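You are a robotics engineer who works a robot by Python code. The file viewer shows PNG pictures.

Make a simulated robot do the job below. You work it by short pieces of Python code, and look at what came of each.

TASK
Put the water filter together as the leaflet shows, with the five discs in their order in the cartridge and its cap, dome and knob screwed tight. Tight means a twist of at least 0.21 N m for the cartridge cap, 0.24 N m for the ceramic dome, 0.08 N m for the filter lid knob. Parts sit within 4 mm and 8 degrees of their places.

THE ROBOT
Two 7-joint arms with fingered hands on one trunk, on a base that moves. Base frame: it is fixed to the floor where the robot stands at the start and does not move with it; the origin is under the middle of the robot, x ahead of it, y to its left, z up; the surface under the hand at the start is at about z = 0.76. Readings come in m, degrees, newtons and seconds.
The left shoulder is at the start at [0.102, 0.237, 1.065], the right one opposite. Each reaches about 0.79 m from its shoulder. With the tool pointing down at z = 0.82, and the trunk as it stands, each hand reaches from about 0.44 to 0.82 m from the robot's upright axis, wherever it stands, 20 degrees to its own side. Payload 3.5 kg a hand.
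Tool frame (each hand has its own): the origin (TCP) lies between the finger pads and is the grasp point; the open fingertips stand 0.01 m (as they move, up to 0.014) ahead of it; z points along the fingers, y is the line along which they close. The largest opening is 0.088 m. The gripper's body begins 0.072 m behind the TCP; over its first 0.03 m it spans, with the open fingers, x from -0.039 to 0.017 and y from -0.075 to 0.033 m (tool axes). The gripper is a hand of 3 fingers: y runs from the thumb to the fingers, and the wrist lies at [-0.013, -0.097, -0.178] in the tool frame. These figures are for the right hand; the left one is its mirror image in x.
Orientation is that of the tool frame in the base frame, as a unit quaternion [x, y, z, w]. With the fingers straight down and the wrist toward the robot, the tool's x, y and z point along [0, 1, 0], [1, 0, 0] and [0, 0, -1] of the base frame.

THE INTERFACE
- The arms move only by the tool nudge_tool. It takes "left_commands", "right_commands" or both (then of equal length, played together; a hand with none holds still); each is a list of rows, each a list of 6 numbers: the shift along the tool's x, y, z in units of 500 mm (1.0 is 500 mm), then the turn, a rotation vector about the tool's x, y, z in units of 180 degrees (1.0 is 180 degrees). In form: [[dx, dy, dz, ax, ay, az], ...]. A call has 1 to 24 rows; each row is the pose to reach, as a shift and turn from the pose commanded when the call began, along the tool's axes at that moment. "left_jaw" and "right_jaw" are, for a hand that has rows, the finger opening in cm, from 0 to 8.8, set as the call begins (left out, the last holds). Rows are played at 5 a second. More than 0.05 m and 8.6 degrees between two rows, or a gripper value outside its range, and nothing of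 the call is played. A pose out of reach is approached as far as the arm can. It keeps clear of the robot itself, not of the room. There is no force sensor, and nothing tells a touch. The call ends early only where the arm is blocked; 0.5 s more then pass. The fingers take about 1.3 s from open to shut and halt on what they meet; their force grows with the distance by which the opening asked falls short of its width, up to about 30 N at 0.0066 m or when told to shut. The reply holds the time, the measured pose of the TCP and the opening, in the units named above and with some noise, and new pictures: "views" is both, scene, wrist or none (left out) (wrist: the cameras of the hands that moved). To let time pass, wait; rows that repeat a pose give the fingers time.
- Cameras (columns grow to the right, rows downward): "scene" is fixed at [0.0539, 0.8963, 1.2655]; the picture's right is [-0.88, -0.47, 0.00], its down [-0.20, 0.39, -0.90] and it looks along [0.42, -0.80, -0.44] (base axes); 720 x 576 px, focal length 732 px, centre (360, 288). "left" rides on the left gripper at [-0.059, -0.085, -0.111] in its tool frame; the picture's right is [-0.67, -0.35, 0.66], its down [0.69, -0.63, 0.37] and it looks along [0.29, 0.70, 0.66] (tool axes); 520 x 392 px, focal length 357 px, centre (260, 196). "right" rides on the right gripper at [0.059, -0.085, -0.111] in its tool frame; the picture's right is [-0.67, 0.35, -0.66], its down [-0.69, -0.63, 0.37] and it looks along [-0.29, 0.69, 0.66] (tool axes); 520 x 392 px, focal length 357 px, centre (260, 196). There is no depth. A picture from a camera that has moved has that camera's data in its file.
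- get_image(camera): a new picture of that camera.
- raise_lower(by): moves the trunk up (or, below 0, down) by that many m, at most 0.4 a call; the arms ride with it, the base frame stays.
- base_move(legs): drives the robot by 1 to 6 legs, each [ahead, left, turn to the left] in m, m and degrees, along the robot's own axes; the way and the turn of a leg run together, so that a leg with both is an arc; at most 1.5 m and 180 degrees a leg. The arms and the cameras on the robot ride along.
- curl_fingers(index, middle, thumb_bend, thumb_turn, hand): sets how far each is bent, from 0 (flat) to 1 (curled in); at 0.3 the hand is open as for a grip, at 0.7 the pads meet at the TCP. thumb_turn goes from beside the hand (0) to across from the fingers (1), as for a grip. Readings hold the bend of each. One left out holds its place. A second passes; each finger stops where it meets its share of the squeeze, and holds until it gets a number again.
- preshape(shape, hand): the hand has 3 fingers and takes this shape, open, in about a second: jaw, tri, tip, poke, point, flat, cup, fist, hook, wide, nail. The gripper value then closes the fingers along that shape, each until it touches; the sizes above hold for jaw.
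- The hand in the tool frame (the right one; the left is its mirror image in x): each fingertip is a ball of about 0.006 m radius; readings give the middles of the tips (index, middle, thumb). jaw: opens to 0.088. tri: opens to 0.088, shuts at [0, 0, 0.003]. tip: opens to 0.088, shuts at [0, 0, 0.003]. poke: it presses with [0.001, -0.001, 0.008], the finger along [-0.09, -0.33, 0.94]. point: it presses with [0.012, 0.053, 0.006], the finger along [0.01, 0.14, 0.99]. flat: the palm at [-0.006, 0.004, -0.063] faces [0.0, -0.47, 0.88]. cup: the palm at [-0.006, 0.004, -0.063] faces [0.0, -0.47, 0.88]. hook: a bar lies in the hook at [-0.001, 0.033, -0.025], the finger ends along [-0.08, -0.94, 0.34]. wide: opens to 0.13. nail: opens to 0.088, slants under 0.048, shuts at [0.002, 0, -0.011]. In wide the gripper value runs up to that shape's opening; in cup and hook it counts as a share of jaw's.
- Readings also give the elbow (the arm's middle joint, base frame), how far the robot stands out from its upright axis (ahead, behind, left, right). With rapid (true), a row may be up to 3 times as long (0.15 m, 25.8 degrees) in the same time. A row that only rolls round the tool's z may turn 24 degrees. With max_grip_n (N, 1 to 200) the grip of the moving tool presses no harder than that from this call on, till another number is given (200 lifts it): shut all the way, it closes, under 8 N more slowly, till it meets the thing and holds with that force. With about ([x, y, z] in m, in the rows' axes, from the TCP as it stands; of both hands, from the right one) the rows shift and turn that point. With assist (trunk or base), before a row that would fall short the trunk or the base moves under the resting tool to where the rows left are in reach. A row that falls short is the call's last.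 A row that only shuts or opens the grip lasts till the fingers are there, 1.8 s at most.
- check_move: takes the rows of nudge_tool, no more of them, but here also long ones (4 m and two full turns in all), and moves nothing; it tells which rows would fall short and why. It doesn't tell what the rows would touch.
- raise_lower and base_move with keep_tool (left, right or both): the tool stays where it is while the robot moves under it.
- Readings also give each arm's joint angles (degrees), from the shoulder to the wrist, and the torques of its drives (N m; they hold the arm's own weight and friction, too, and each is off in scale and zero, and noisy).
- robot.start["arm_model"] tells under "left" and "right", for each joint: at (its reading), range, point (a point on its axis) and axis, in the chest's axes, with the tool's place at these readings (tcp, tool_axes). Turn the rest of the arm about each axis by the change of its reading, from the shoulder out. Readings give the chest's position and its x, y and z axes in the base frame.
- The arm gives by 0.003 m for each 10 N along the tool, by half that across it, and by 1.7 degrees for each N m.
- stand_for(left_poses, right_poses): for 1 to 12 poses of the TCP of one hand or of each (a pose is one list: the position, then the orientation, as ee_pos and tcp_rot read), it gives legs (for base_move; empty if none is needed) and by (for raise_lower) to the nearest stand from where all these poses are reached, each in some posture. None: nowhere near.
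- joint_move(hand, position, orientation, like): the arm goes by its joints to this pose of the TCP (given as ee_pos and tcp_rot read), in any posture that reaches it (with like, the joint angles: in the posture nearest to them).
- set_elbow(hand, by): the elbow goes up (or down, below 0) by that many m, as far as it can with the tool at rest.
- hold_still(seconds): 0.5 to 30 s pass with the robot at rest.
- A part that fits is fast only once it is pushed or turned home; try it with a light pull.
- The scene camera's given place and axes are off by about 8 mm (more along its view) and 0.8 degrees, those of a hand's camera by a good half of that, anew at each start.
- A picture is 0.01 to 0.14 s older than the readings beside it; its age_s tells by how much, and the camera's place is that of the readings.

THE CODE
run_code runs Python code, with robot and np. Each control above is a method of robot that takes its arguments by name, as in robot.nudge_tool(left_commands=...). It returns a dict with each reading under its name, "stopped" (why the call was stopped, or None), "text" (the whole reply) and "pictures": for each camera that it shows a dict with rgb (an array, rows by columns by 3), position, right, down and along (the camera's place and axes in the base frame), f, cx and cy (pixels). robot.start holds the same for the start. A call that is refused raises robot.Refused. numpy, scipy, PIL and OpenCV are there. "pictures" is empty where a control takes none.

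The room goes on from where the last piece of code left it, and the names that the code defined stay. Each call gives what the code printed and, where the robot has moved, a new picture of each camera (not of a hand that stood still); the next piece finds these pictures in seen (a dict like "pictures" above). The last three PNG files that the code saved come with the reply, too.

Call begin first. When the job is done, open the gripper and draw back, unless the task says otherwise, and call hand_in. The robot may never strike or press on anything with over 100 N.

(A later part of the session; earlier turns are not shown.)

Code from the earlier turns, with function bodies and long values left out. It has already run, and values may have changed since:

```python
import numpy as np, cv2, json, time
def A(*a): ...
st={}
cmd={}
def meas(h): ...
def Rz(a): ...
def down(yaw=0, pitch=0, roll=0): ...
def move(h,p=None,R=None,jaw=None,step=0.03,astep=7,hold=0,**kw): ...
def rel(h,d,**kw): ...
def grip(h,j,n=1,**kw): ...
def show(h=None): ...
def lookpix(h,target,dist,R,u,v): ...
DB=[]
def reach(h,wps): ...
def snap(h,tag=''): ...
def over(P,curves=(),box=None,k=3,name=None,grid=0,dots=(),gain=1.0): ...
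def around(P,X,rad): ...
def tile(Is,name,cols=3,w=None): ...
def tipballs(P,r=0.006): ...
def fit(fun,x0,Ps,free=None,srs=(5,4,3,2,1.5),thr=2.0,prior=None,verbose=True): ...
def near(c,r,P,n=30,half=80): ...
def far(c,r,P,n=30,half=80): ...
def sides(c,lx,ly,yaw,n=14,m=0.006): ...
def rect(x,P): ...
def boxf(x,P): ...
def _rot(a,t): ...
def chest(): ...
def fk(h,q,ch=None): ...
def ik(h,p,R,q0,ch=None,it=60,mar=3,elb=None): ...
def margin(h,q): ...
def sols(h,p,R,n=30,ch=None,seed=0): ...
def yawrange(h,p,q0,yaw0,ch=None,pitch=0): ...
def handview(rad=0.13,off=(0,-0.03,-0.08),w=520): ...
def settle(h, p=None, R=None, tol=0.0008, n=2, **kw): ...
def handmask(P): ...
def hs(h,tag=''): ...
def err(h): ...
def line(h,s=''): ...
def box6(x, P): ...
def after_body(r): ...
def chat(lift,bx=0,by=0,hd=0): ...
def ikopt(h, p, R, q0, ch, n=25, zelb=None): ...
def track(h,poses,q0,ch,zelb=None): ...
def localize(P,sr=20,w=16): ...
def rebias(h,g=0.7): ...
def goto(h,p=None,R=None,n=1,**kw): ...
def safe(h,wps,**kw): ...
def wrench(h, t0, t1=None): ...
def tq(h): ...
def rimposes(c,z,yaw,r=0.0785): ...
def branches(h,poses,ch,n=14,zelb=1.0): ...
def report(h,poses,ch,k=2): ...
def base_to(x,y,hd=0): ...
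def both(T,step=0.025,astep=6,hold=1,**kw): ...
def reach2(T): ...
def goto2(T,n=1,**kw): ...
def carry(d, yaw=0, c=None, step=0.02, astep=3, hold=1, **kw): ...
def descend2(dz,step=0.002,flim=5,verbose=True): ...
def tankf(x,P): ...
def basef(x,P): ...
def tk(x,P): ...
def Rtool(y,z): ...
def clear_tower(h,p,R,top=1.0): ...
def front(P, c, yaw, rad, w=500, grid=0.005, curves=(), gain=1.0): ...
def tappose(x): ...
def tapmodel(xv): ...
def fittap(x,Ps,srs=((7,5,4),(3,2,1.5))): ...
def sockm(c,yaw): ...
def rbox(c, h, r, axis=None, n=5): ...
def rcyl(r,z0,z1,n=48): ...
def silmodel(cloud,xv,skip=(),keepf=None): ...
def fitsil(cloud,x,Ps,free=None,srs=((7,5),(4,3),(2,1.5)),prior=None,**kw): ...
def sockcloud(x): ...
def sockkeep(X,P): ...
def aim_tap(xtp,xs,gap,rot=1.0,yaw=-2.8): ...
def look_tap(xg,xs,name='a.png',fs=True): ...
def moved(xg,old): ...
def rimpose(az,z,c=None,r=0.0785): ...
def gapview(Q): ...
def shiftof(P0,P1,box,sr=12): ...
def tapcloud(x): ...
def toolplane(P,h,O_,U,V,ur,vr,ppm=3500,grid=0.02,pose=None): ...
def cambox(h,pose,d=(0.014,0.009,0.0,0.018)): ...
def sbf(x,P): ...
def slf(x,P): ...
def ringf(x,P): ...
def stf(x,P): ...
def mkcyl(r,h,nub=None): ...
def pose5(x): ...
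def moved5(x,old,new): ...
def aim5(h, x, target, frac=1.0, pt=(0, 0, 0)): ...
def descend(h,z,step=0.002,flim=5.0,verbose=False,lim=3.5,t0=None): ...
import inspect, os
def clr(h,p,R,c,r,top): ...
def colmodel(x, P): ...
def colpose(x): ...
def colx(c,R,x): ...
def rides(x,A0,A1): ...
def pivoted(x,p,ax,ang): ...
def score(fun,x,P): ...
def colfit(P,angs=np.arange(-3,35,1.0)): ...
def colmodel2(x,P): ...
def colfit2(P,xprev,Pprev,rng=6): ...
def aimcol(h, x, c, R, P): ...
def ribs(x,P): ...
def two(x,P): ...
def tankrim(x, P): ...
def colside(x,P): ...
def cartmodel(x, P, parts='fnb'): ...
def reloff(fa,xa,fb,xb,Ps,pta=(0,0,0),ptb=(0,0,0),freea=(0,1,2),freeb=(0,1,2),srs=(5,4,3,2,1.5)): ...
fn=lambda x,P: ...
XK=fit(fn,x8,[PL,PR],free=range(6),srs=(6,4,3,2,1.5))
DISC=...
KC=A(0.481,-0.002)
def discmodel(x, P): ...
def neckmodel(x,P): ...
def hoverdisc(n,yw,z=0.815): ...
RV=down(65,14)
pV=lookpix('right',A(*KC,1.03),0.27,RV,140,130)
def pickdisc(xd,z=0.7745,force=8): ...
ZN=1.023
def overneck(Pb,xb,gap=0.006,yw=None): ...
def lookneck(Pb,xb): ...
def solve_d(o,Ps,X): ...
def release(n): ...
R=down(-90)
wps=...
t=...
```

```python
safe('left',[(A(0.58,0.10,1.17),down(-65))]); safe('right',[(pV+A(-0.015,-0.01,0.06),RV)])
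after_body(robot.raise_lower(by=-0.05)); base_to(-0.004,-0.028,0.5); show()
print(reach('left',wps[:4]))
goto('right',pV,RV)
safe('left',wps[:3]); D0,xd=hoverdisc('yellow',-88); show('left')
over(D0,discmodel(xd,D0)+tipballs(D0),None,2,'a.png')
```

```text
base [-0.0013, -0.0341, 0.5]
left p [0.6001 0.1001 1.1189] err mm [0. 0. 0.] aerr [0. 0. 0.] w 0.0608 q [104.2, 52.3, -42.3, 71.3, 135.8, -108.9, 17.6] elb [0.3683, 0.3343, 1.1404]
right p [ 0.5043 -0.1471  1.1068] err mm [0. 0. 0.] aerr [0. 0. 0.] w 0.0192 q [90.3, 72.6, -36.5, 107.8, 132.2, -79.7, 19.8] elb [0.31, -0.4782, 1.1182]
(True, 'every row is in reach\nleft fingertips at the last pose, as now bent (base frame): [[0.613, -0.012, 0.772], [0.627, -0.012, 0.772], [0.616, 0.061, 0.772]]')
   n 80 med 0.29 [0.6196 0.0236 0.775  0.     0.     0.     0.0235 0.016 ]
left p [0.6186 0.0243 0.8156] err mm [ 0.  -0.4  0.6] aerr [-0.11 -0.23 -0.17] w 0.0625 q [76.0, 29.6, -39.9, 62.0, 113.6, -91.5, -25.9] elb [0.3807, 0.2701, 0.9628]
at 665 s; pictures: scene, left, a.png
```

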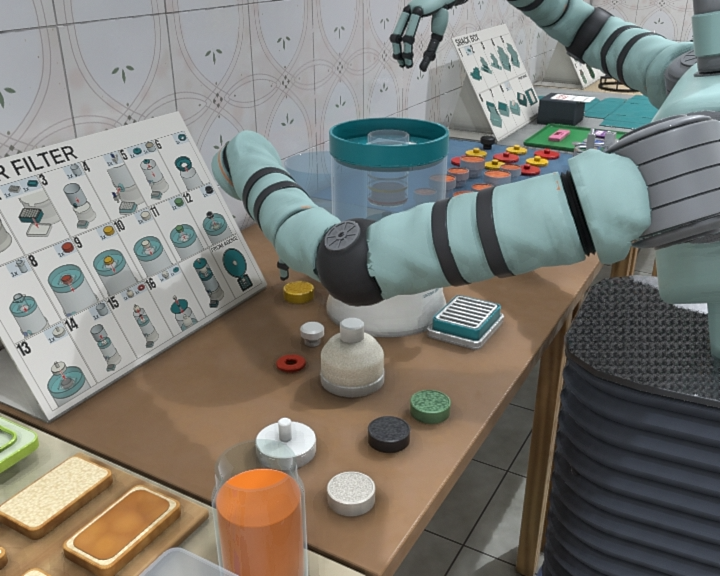

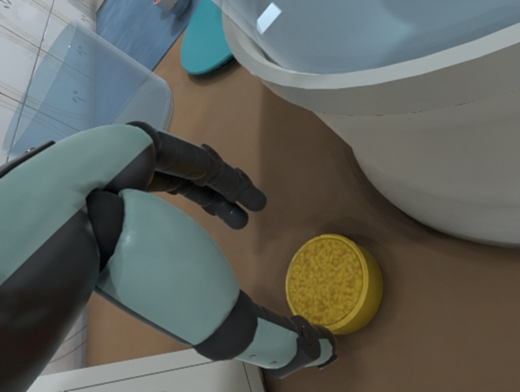

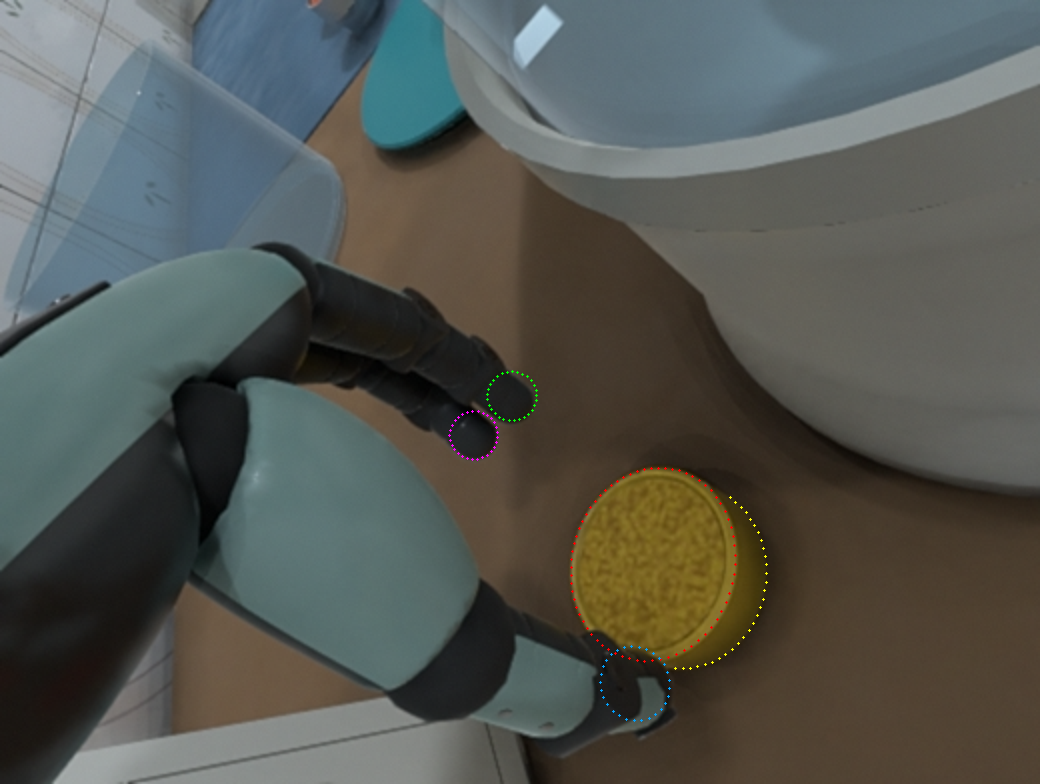

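```python
xd[7]=0.0148; xd=fit(discmodel,xd,[D0],free=[0,1],srs=(3,2,1.5))
Pb,xb=pickdisc(xd,z=0.7748); os.replace('a.png','b.png'); print(st['left_elbow'])
safe('left',[(A(0.627,0.04,0.90),down(-88)),(A(0.62,0.06,1.075),down(-88))],step=0.025)
def overneck2(Pb,xb,dyaw,gap=0.004):
    pT,RT=aimcol('left',xb,A(*KC,ZN+xb[7]+gap),Rz(xb[5]+dyaw),Pb)
    safe('left',[(A(pT[0],pT[1],1.075),RT)],step=0.025); goto('left',pT+A(0,0,0.004),RT,step=0.012); move('left',pT,RT,hold=2,quiet=True)
KC=A(0.4822,-0.0025)
overneck2(Pb,xb,38); PL,x,o=lookneck(Pb,xb); PR=DB[-1]; d=solve_d(o,[PL,PR],A(*KC,1.025))
```

```text
n 80 med 0.20 [0.6194 0.024  0.775  0.     0.     0.     0.0235 0.0148]
at [0.6189 0.025  0.7761] e [0.5 1.1 1.3]
at grip [-0.0014 -0.0009 -0.0006]
   n 55 med 0.17 [0.6188 0.0235 0.775  0.     0.     0.     0.0235 0.0148]
w 0.0401 [[-0.0046, 0.0246, 0.0026], [0.0088, 0.0246, 0.0032], [0.0006, -0.0282, 0.0024]]
   n 40 med 0.07 [0.6197 0.0251 0.8069 0.4247 0.0221 0.0005 0.0235 0.0148]
w 0.04
[0.3766, 0.2655, 0.958]
   n 120 med 0.27 [ 0.4825 -0.0026  1.0421  0.4001  2.7027 38.0462  0.0235  0.0148]
left a [ 0.4825 -0.0027  1.0421  0.4001  2.7027 38.0462] b [ 0.4821 -0.0031  1.0066  0.      0.     -2.5565] d mm [-0.3  0.5  3.7] med 0.22 0.35
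right a [ 0.4815 -0.003   1.0421  0.4001  2.7027 38.0462] b [ 0.4804 -0.003   1.0066  0.      0.     -2.5565] d mm [0.4 0.1 3.7] med 0.53 0.27
offset mm [0.3 0.4 3.3]
at 681 s; pictures: scene, left, b.png, a.png
```

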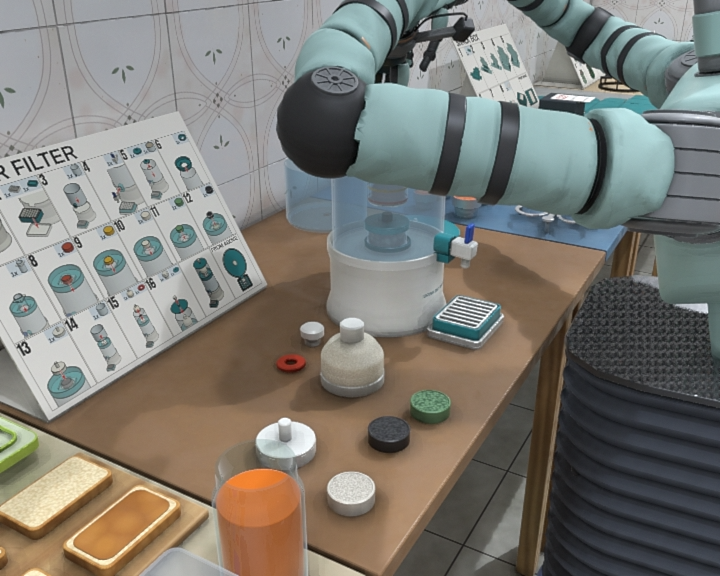

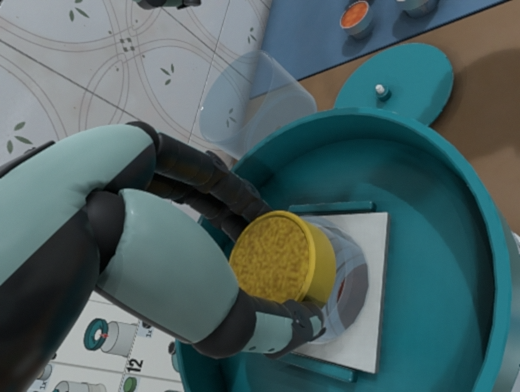

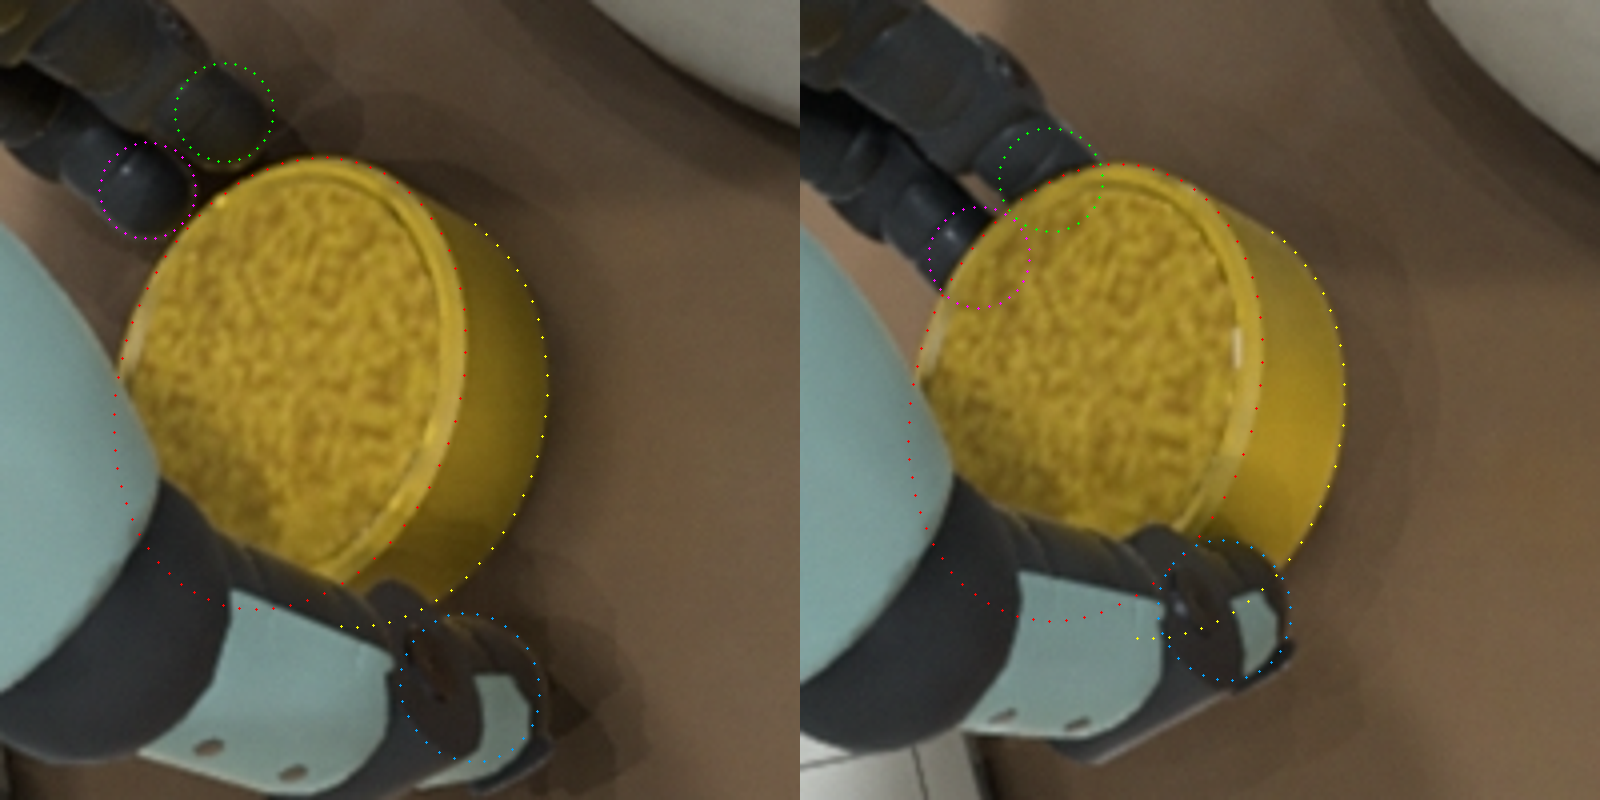

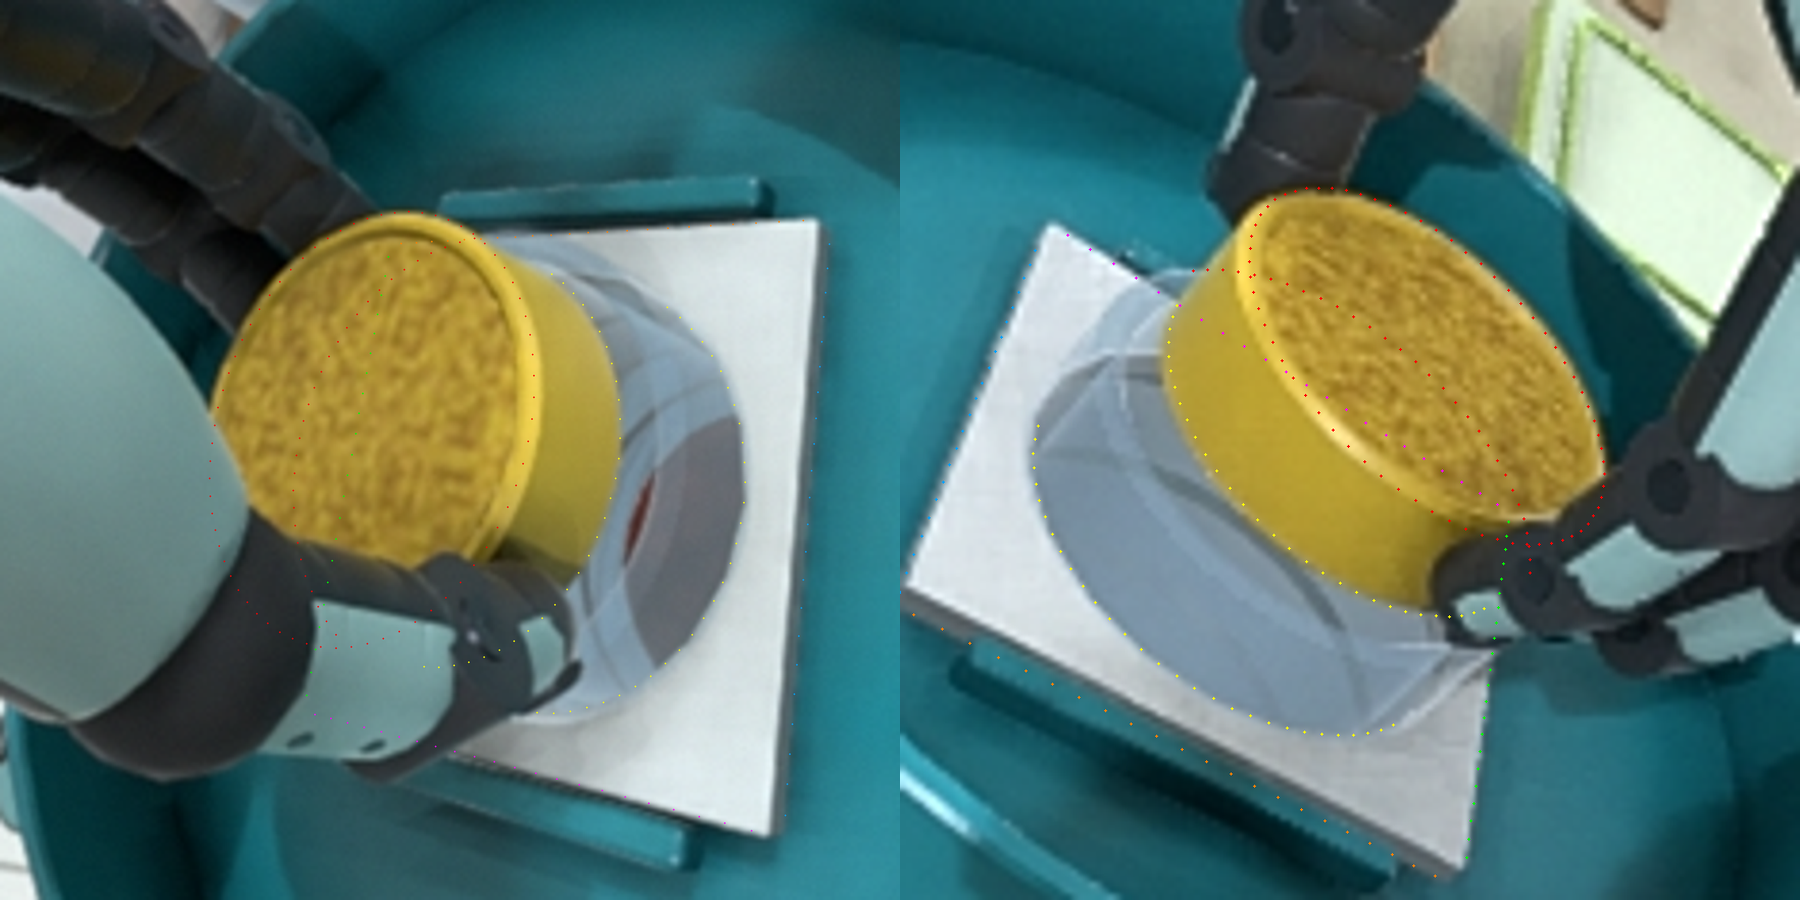

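```python
def lower_in(d):
    z0=cmd['left'][0][2]
    rel('left',(-0.7*d[0],-0.7*d[1],-0.001),hold=1,quiet=True)
    descend('left',1.0295,step=0.0015,flim=2.5,verbose=True)
    PL=hs('left'); PR=hs('right')
    tile([over(Q,[],around(Q,A(*KC,1.025),0.045),6,gain=1.3) for Q in(PL,PR)],'b.png',2,700)
    return meas('left')[0][2]
z=lower_in(d)
if z<1.0345: release('yellow')
```

```text
z 1.0375 m 1.0377 e [-0.1  0.2  0.2] a [ 0.   -0.23  0.05] F [-0. -0. -0.] w 0.0401
  z 1.0360 m 1.0362 e [-0.5  0.9  0.2] a [ 0.   -0.23  0.05] F [ 0.4 -1.1 -0.1] w 0.04
  z 1.0345 m 1.0360 e [-1.3 -0.9  1.5] a [ 0.   -0.23  0.05] F [ 0.3 -0.2  0.5] w 0.04
  z 1.0330 m 1.0330 e [-0.5 -0.3  0. ] a [ 0.   -0.23  0.05] F [-0.3  0.1  0.3] w 0.04
  z 1.0315 m 1.0325 e [-0.6 -0.4  1. ] a [ 0.04 -0.33  0.05] F [0.2 0.8 4.5] w 0.0401
CONTACT z 1.0315 meas [ 0.4807 -0.0059  1.0325] e [-0.6 -0.4  1. ] a [ 0.04 -0.33  0.05] F [0.2 0.8 4.5] T [0.12 0.09 0.01]
cam [ 0.4698 -0.0234  1.2069]
at 689 s; pictures: scene, left, b.png, a.png
```

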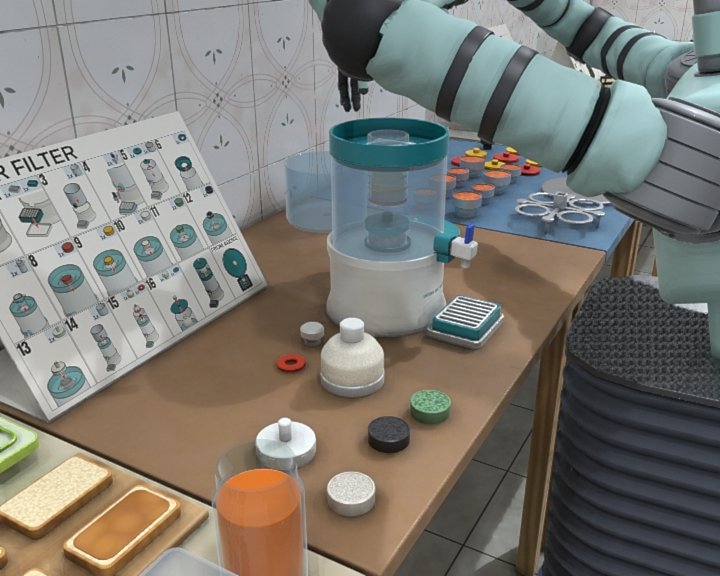

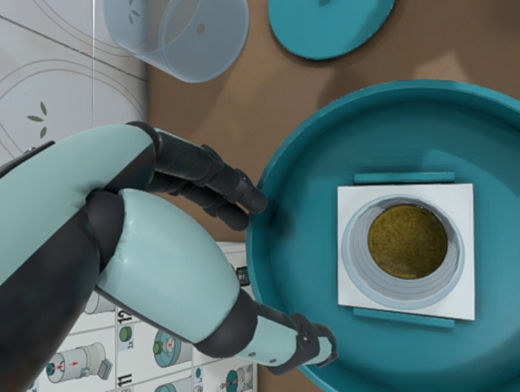

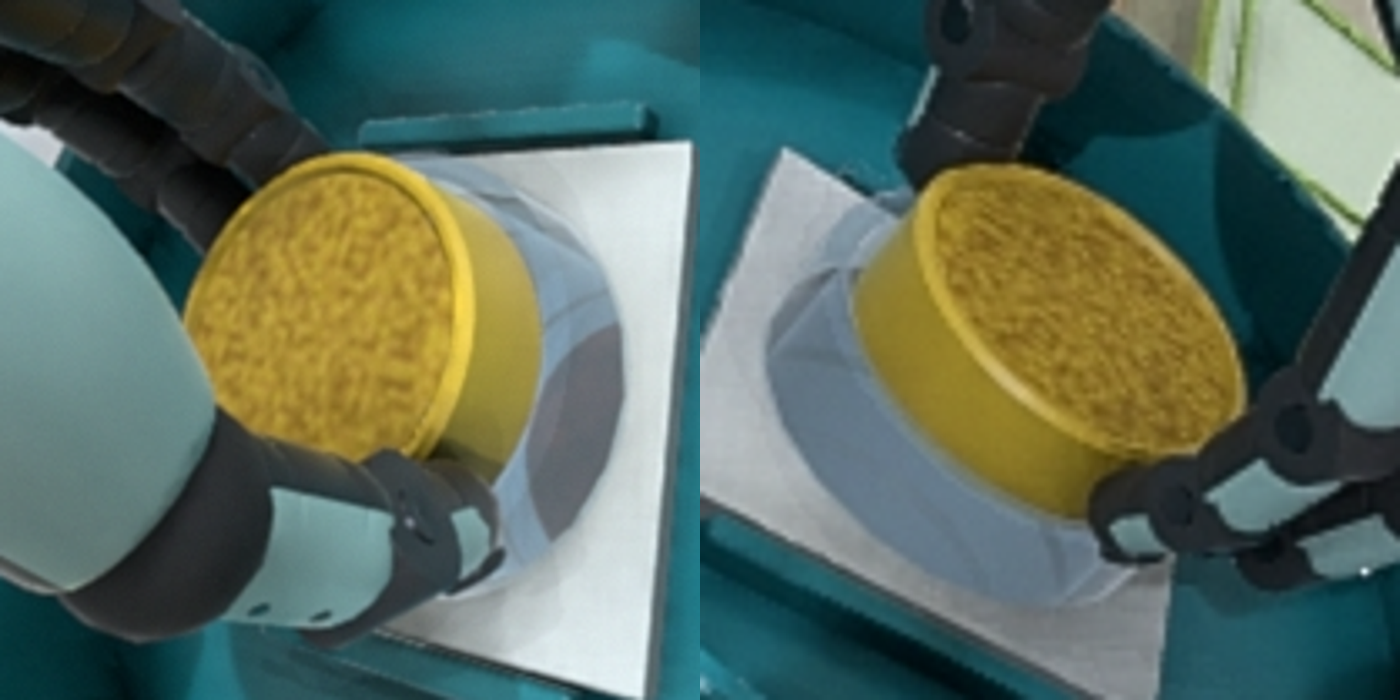

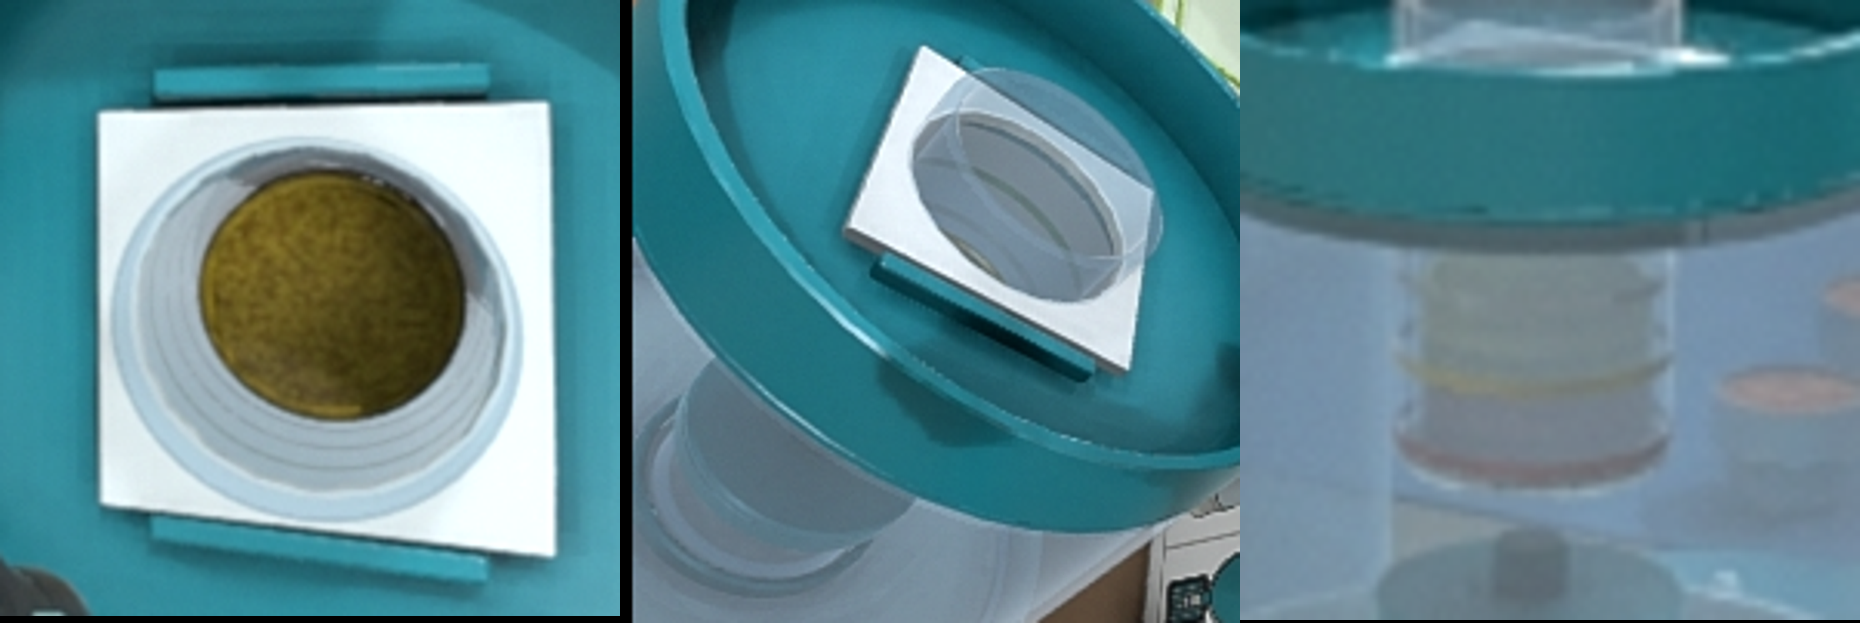

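```python
DISC['cap']=A(0.4307,0.3551)
for lift,bx,by in[(0.05,-0.11,0.0),(0.08,-0.11,-0.03),(0.08,-0.09,-0.03)]:
    ch=chat(lift,bx,by); tr=track('right',[(pV,RV)],st['right_joint angles'],ch); print(lift,bx,by,'right',None if tr is None else int(margin('right',tr[0]).min()))
    for n,yws in(('white',(-10,10)),('green',(-45,-20)),('black',(-30,-10)),('cap',(-10,))):
        o=[]
        for yw in yws:
            t=track('left',[(A(*DISC[n],0.9),down(yw)),(A(*DISC[n],0.773),down(yw)),(A(0.42,0.2,1.07),down(-30)),(A(*KC,1.08),down(-50)),(A(*KC,1.03),down(-50))],st['left_joint angles'],ch,zelb=1.0)
            o.append((yw,None if t is None else [int(margin('left',q).min()) for q in t]+fk('left',t[1],ch)[2][3].round(2).tolist()))
        print('  ',n,o)
```

```text
0.05 -0.11 0.0 right 47
   white [(-10, [23, 30, 34, 56, 60, 0.02, 0.54, 1.09]), (10, [17, 25, 34, 56, 60, 0.03, 0.53, 1.08])]
   green [(-45, [13, 22, 34, 56, 60, 0.12, 0.5, 1.09]), (-20, [6, 16, 34, 57, 60, 0.13, 0.49, 1.09])]
   black [(-30, [18, 26, 34, 57, 60, 0.08, 0.52, 1.1]), (-10, [12, 21, 34, 56, 60, 0.09, 0.51, 1.09])]
   cap [(-10, [37, 45, 34, 56, 60, 0.12, 0.5, 1.1])]
0.08 -0.11 -0.03 right 52
   white [(-10, [30, 40, 36, 58, 62, 0.01, 0.5, 1.11]), (10, [24, 35, 36, 58, 62, 0.02, 0.5, 1.1])]
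   green [(-45, [19, 31, 36, 58, 62, 0.09, 0.47, 1.1]), (-20, [12, 24, 36, 59, 62, 0.1, 0.47, 1.1])]
   black [(-30, [25, 35, 36, 58, 62, 0.07, 0.49, 1.11]), (-10, [19, 30, 36, 58, 62, 0.07, 0.48, 1.1])]
   cap [(-10, [45, 56, 36, 58, 62, 0.11, 0.47, 1.11])]
0.08 -0.09 -0.03 right 51
   white [(-10, [27, 37, 32, 58, 56, 0.01, 0.51, 1.1]), (10, [21, 31, 32, 58, 56, 0.02, 0.5, 1.1])]
   green [(-45, [16, 27, 32, 58, 56, 0.1, 0.48, 1.1]), (-20, [8, 20, 32, 58, 56, 0.1, 0.48, 1.09])]
   black [(-30, [21, 32, 32, 58, 56, 0.07, 0.49, 1.1]), (-10, [15, 26, 32, 58, 56, 0.07, 0.49, 1.1])]
   cap [(-10, [40, 51, 32, 58, 56, 0.12, 0.47, 1.11])]
at 689 s; pictures: none, as the robot has not moved
```

```python
safe('left',[(A(0.53,0.12,1.11),down(-45))])
after_body(robot.raise_lower(by=0.08)); base_to(-0.11,-0.03,0.3)
safe('right',[(pV+A(0,0,0.03),RV)]); goto('right',pV,RV)
safe('left',[(A(0.38,0.33,1.03),down(0)),(A(0.335,0.385,0.92),down(5))])
D0,xd=hoverdisc('white',5); show()
xd[7]=0.0148; xd=fit(discmodel,xd,[D0],free=[0,1],srs=(3,2,1.5))
over(D0,discmodel(xd,D0)+tipballs(D0),None,2,'a.png')
```

```text
base [-0.1128, -0.0247, 0.2]
   n 82 med 0.22 [0.3321 0.3913 0.775  0.     0.     0.     0.0235 0.016 ]
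left p [0.333  0.3925 0.8145] err mm [ 0.7  1.3 -0.5] aerr [-0.08 -0.08 -0.22] w 0.064 q [42.1, 94.8, -67.3, 115.6, 45.2, -39.5, 84.2] elb [0.0267, 0.5091, 1.1584]
right p [ 0.5033 -0.1339  1.0964] err mm [ 2.0174  1.0073 -1.5963] aerr [-0.25 -0.1  -0.27] w 0.0192 q [80.9, 50.9, -40.8, 76.7, 123.0, -78.9, -3.8] elb [0.2267, -0.4073, 1.1428]
   n 82 med 0.10 [0.3321 0.3913 0.775  0.     0.     0.     0.0235 0.0148]
at 704 s; pictures: scene, left, a.png
```

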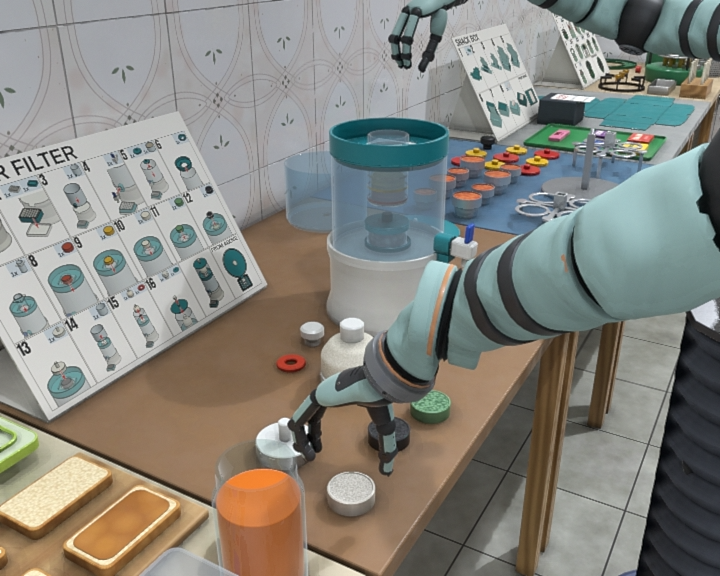

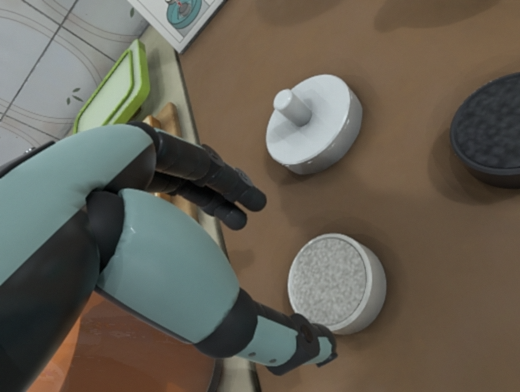

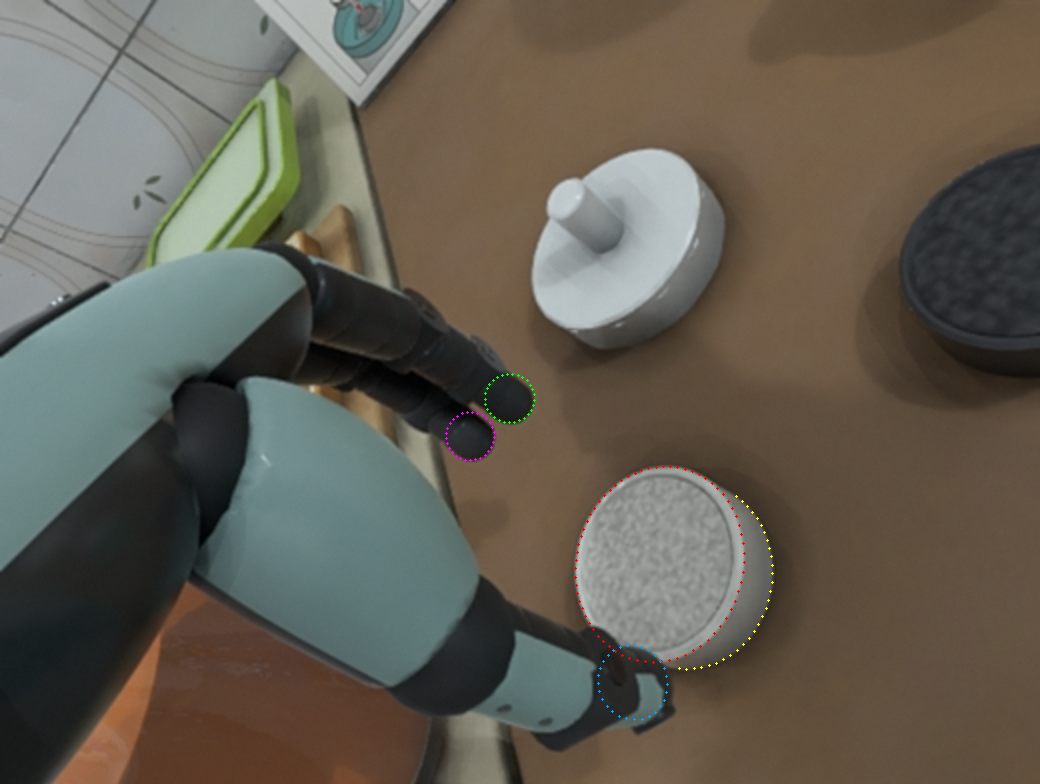

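```python
def lookneck(Pb,xb):
    PL=hs('left'); PR=hs('right'); x=rides(xb,Pb['meas'],PL['meas'])
    x=fit(discmodel,x,[PL],free=range(5),srs=(3,2,1.5),prior=[.001,.001,.0005,.5,.5,1,1,1])
    o=reloff(discmodel,x,neckmodel,XK,[PL,PR],(0,0,-x[7]),(0,0,XK[9]),freea=(0,1),freeb=(0,1))
    tile([over(Q,discmodel(a,Q)+neckmodel(b,Q),around(Q,A(*KC,1.025),0.052),6,gain=1.3) for Q,(a,b,d) in zip((PL,PR),o)],'a.png',2,800)
    return PL,x,o
Pb,xb=pickdisc(xd,z=0.7748); os.replace('a.png','b.png')
safe('left',[(A(0.35,0.37,0.92),down(5)),(A(0.44,0.2,1.075),down(-30))],step=0.025)
overneck2(Pb,xb,-55); PL,x,o=lookneck(Pb,xb); PR=DB[-1]; d=solve_d(o,[PL,PR],A(*KC,1.025))
```

```text
at [0.3317 0.3899 0.7741] e [-0.4 -0.4 -0.7]
at grip [-0.0012  0.0006  0.0013]
   n 58 med 0.33 [0.3313 0.3921 0.775  0.     0.     0.     0.0235 0.0148]
w 0.039 [[-0.0047, 0.0241, 0.0031], [0.0086, 0.0235, 0.0037], [0.0002, -0.0297, 0.0024]]
   n 33 med 0.17 [ 0.3275  0.3884  0.8151 -2.887   7.4023  0.      0.0235  0.0148]
w 0.0389
   n 44 med 0.17 [  0.4836  -0.0045   1.0431   2.9761  -3.4864 -55.0279   0.0235   0.0148]
left a [  0.4836  -0.0045   1.0431   2.9761  -3.4864 -55.0279] b [ 0.4811 -0.0043  1.0066  0.      0.     -2.5565] d mm [3.4 0.6 4.8] med 0.15 0.53
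right a [  0.4822  -0.0072   1.0431   2.9761  -3.4864 -55.0279] b [ 0.4826 -0.0035  1.0066  0.      0.     -2.5565] d mm [ 0.5 -2.9  4.8] med 0.37 0.30
offset mm [2.6 0.2 3.6]
at 721 s; pictures: scene, left, b.png, a.png
```

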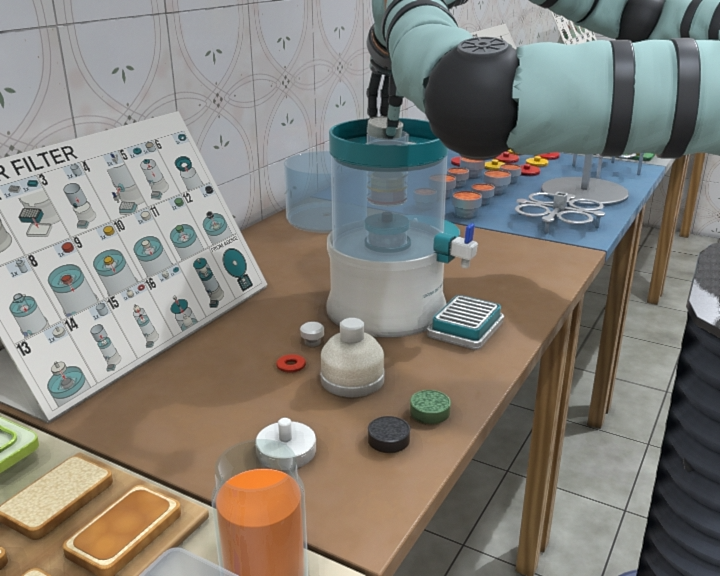

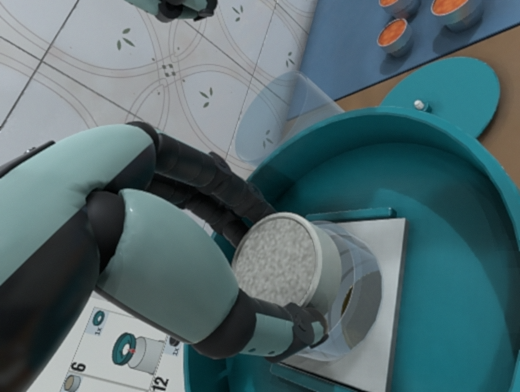

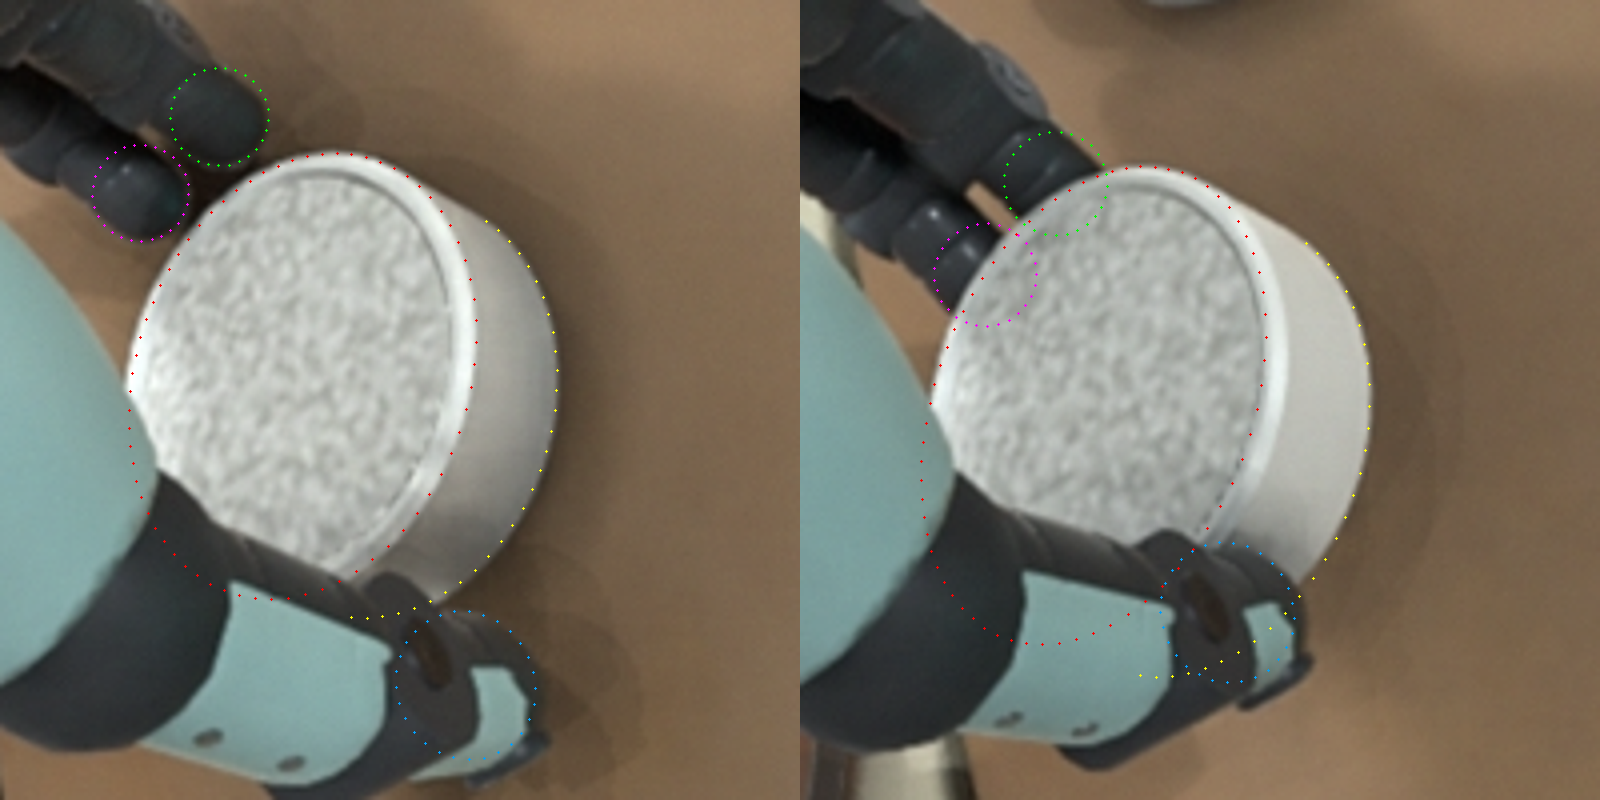

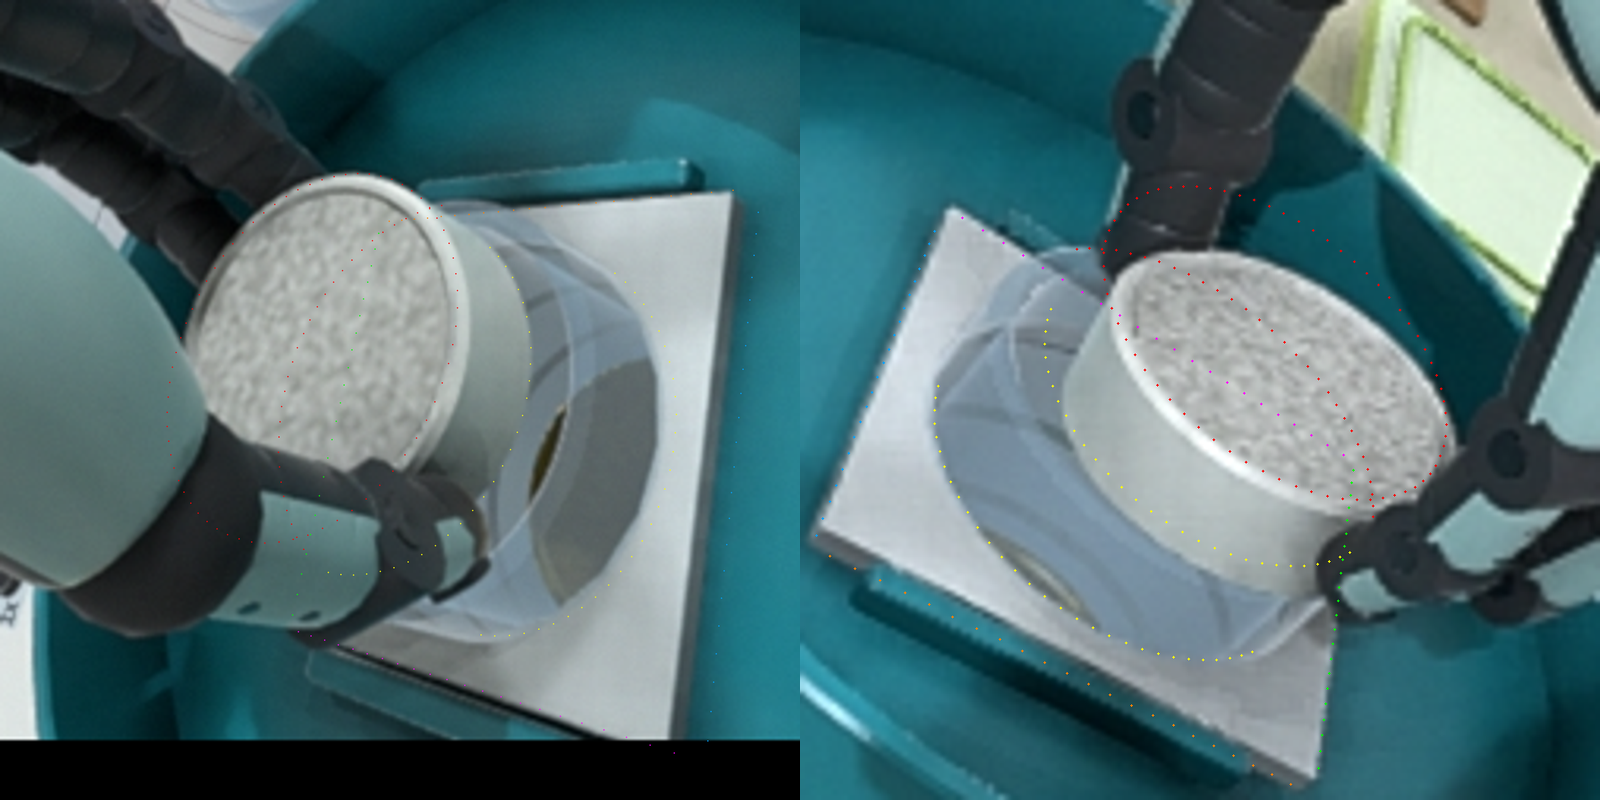

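```python
line('left')
rel('left',(0,0,0.012),step=0.006,quiet=True)
goto('left',A(0.4815,-0.004,1.046),down(-50),step=0.006,astep=3)
def discmodel2(x,P):
    c,R=colpose(x); Q={'position':R.inv().apply(P['position']-c)}; r,h_=x[6:8]; cam=Q['position']; a=np.arctan2(cam[1],cam[0]); D=np.hypot(cam[0],cam[1])
    out=[far((0,0,0),r,Q,36,92),near((0,0,-h_),r,Q,30,75)]
    for s_ in(-1,1):
        b=a+s_*np.arccos(r/D); e_=A(np.cos(b),np.sin(b),0)*r; out.append(np.linspace(e_-A(0,0,0.002),e_-A(0,0,h_-0.002),6))
    return [c+R.apply(o) for o in out]
def inhand(P,dz=0.0005):
    p,R=P['meas']; c=p+R.apply([0.001,-0.0015,-dz]); return A(*c,0,0,0,0.0235,0.0148)
def lookneck(dz=0.0005,x=None):
    PL=hs('left'); PR=hs('right'); x=inhand(PL,dz) if x is None else x
    x=fit(discmodel2,x,[PL,PR],free=range(5),srs=(7,5,4,3,2,1.5),prior=[.002,.002,.001,1,1,1,1,1])
    o=reloff(discmodel2,x,neckmodel,XK,[PL,PR],(0,0,-x[7]),(0,0,XK[9]),freea=(0,1),freeb=(0,1))
    tile([over(Q,discmodel2(a,Q)+neckmodel(b,Q),around(Q,A(*KC,1.025),0.052),6,gain=1.3) for Q,(a,b,d) in zip((PL,PR),o)],'a.png',2,800)
    return PL,x,solve_d(o,[PL,PR],A(*KC,1.025))
XK[:2]=0.4825,-0.003
PL,x,d=lookneck(-0.001)
```

```text
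l cmd [ 0.4886 -0.008   1.0355] e [ 1.3 -1.8  0.8] a [-0.23 -0.06 -0.03] w 0.038 tq [15.1, 1.5, 5.91, 0.26, 0.04, 0.05, -0.03]
   n 93 med 0.23 [ 0.4808 -0.0017  1.0432  3.6018  1.6732  0.      0.0235  0.0148]
left a [ 0.4808 -0.0016  1.0432  3.6018  1.6732  0.    ] b [ 0.4831 -0.0047  1.0066  0.      0.     -2.5565] d mm [-2.7  4.   4.8] med 0.19 0.33
right a [ 0.4791 -0.0013  1.0432  3.6018  1.6732  0.    ] b [ 0.4817 -0.0022  1.0066  0.      0.     -2.5565] d mm [-3.   1.8  4.8] med 0.44 0.32
offset mm [-2.1  3.8  3.6]
at 724 s; pictures: scene, left, a.png
```

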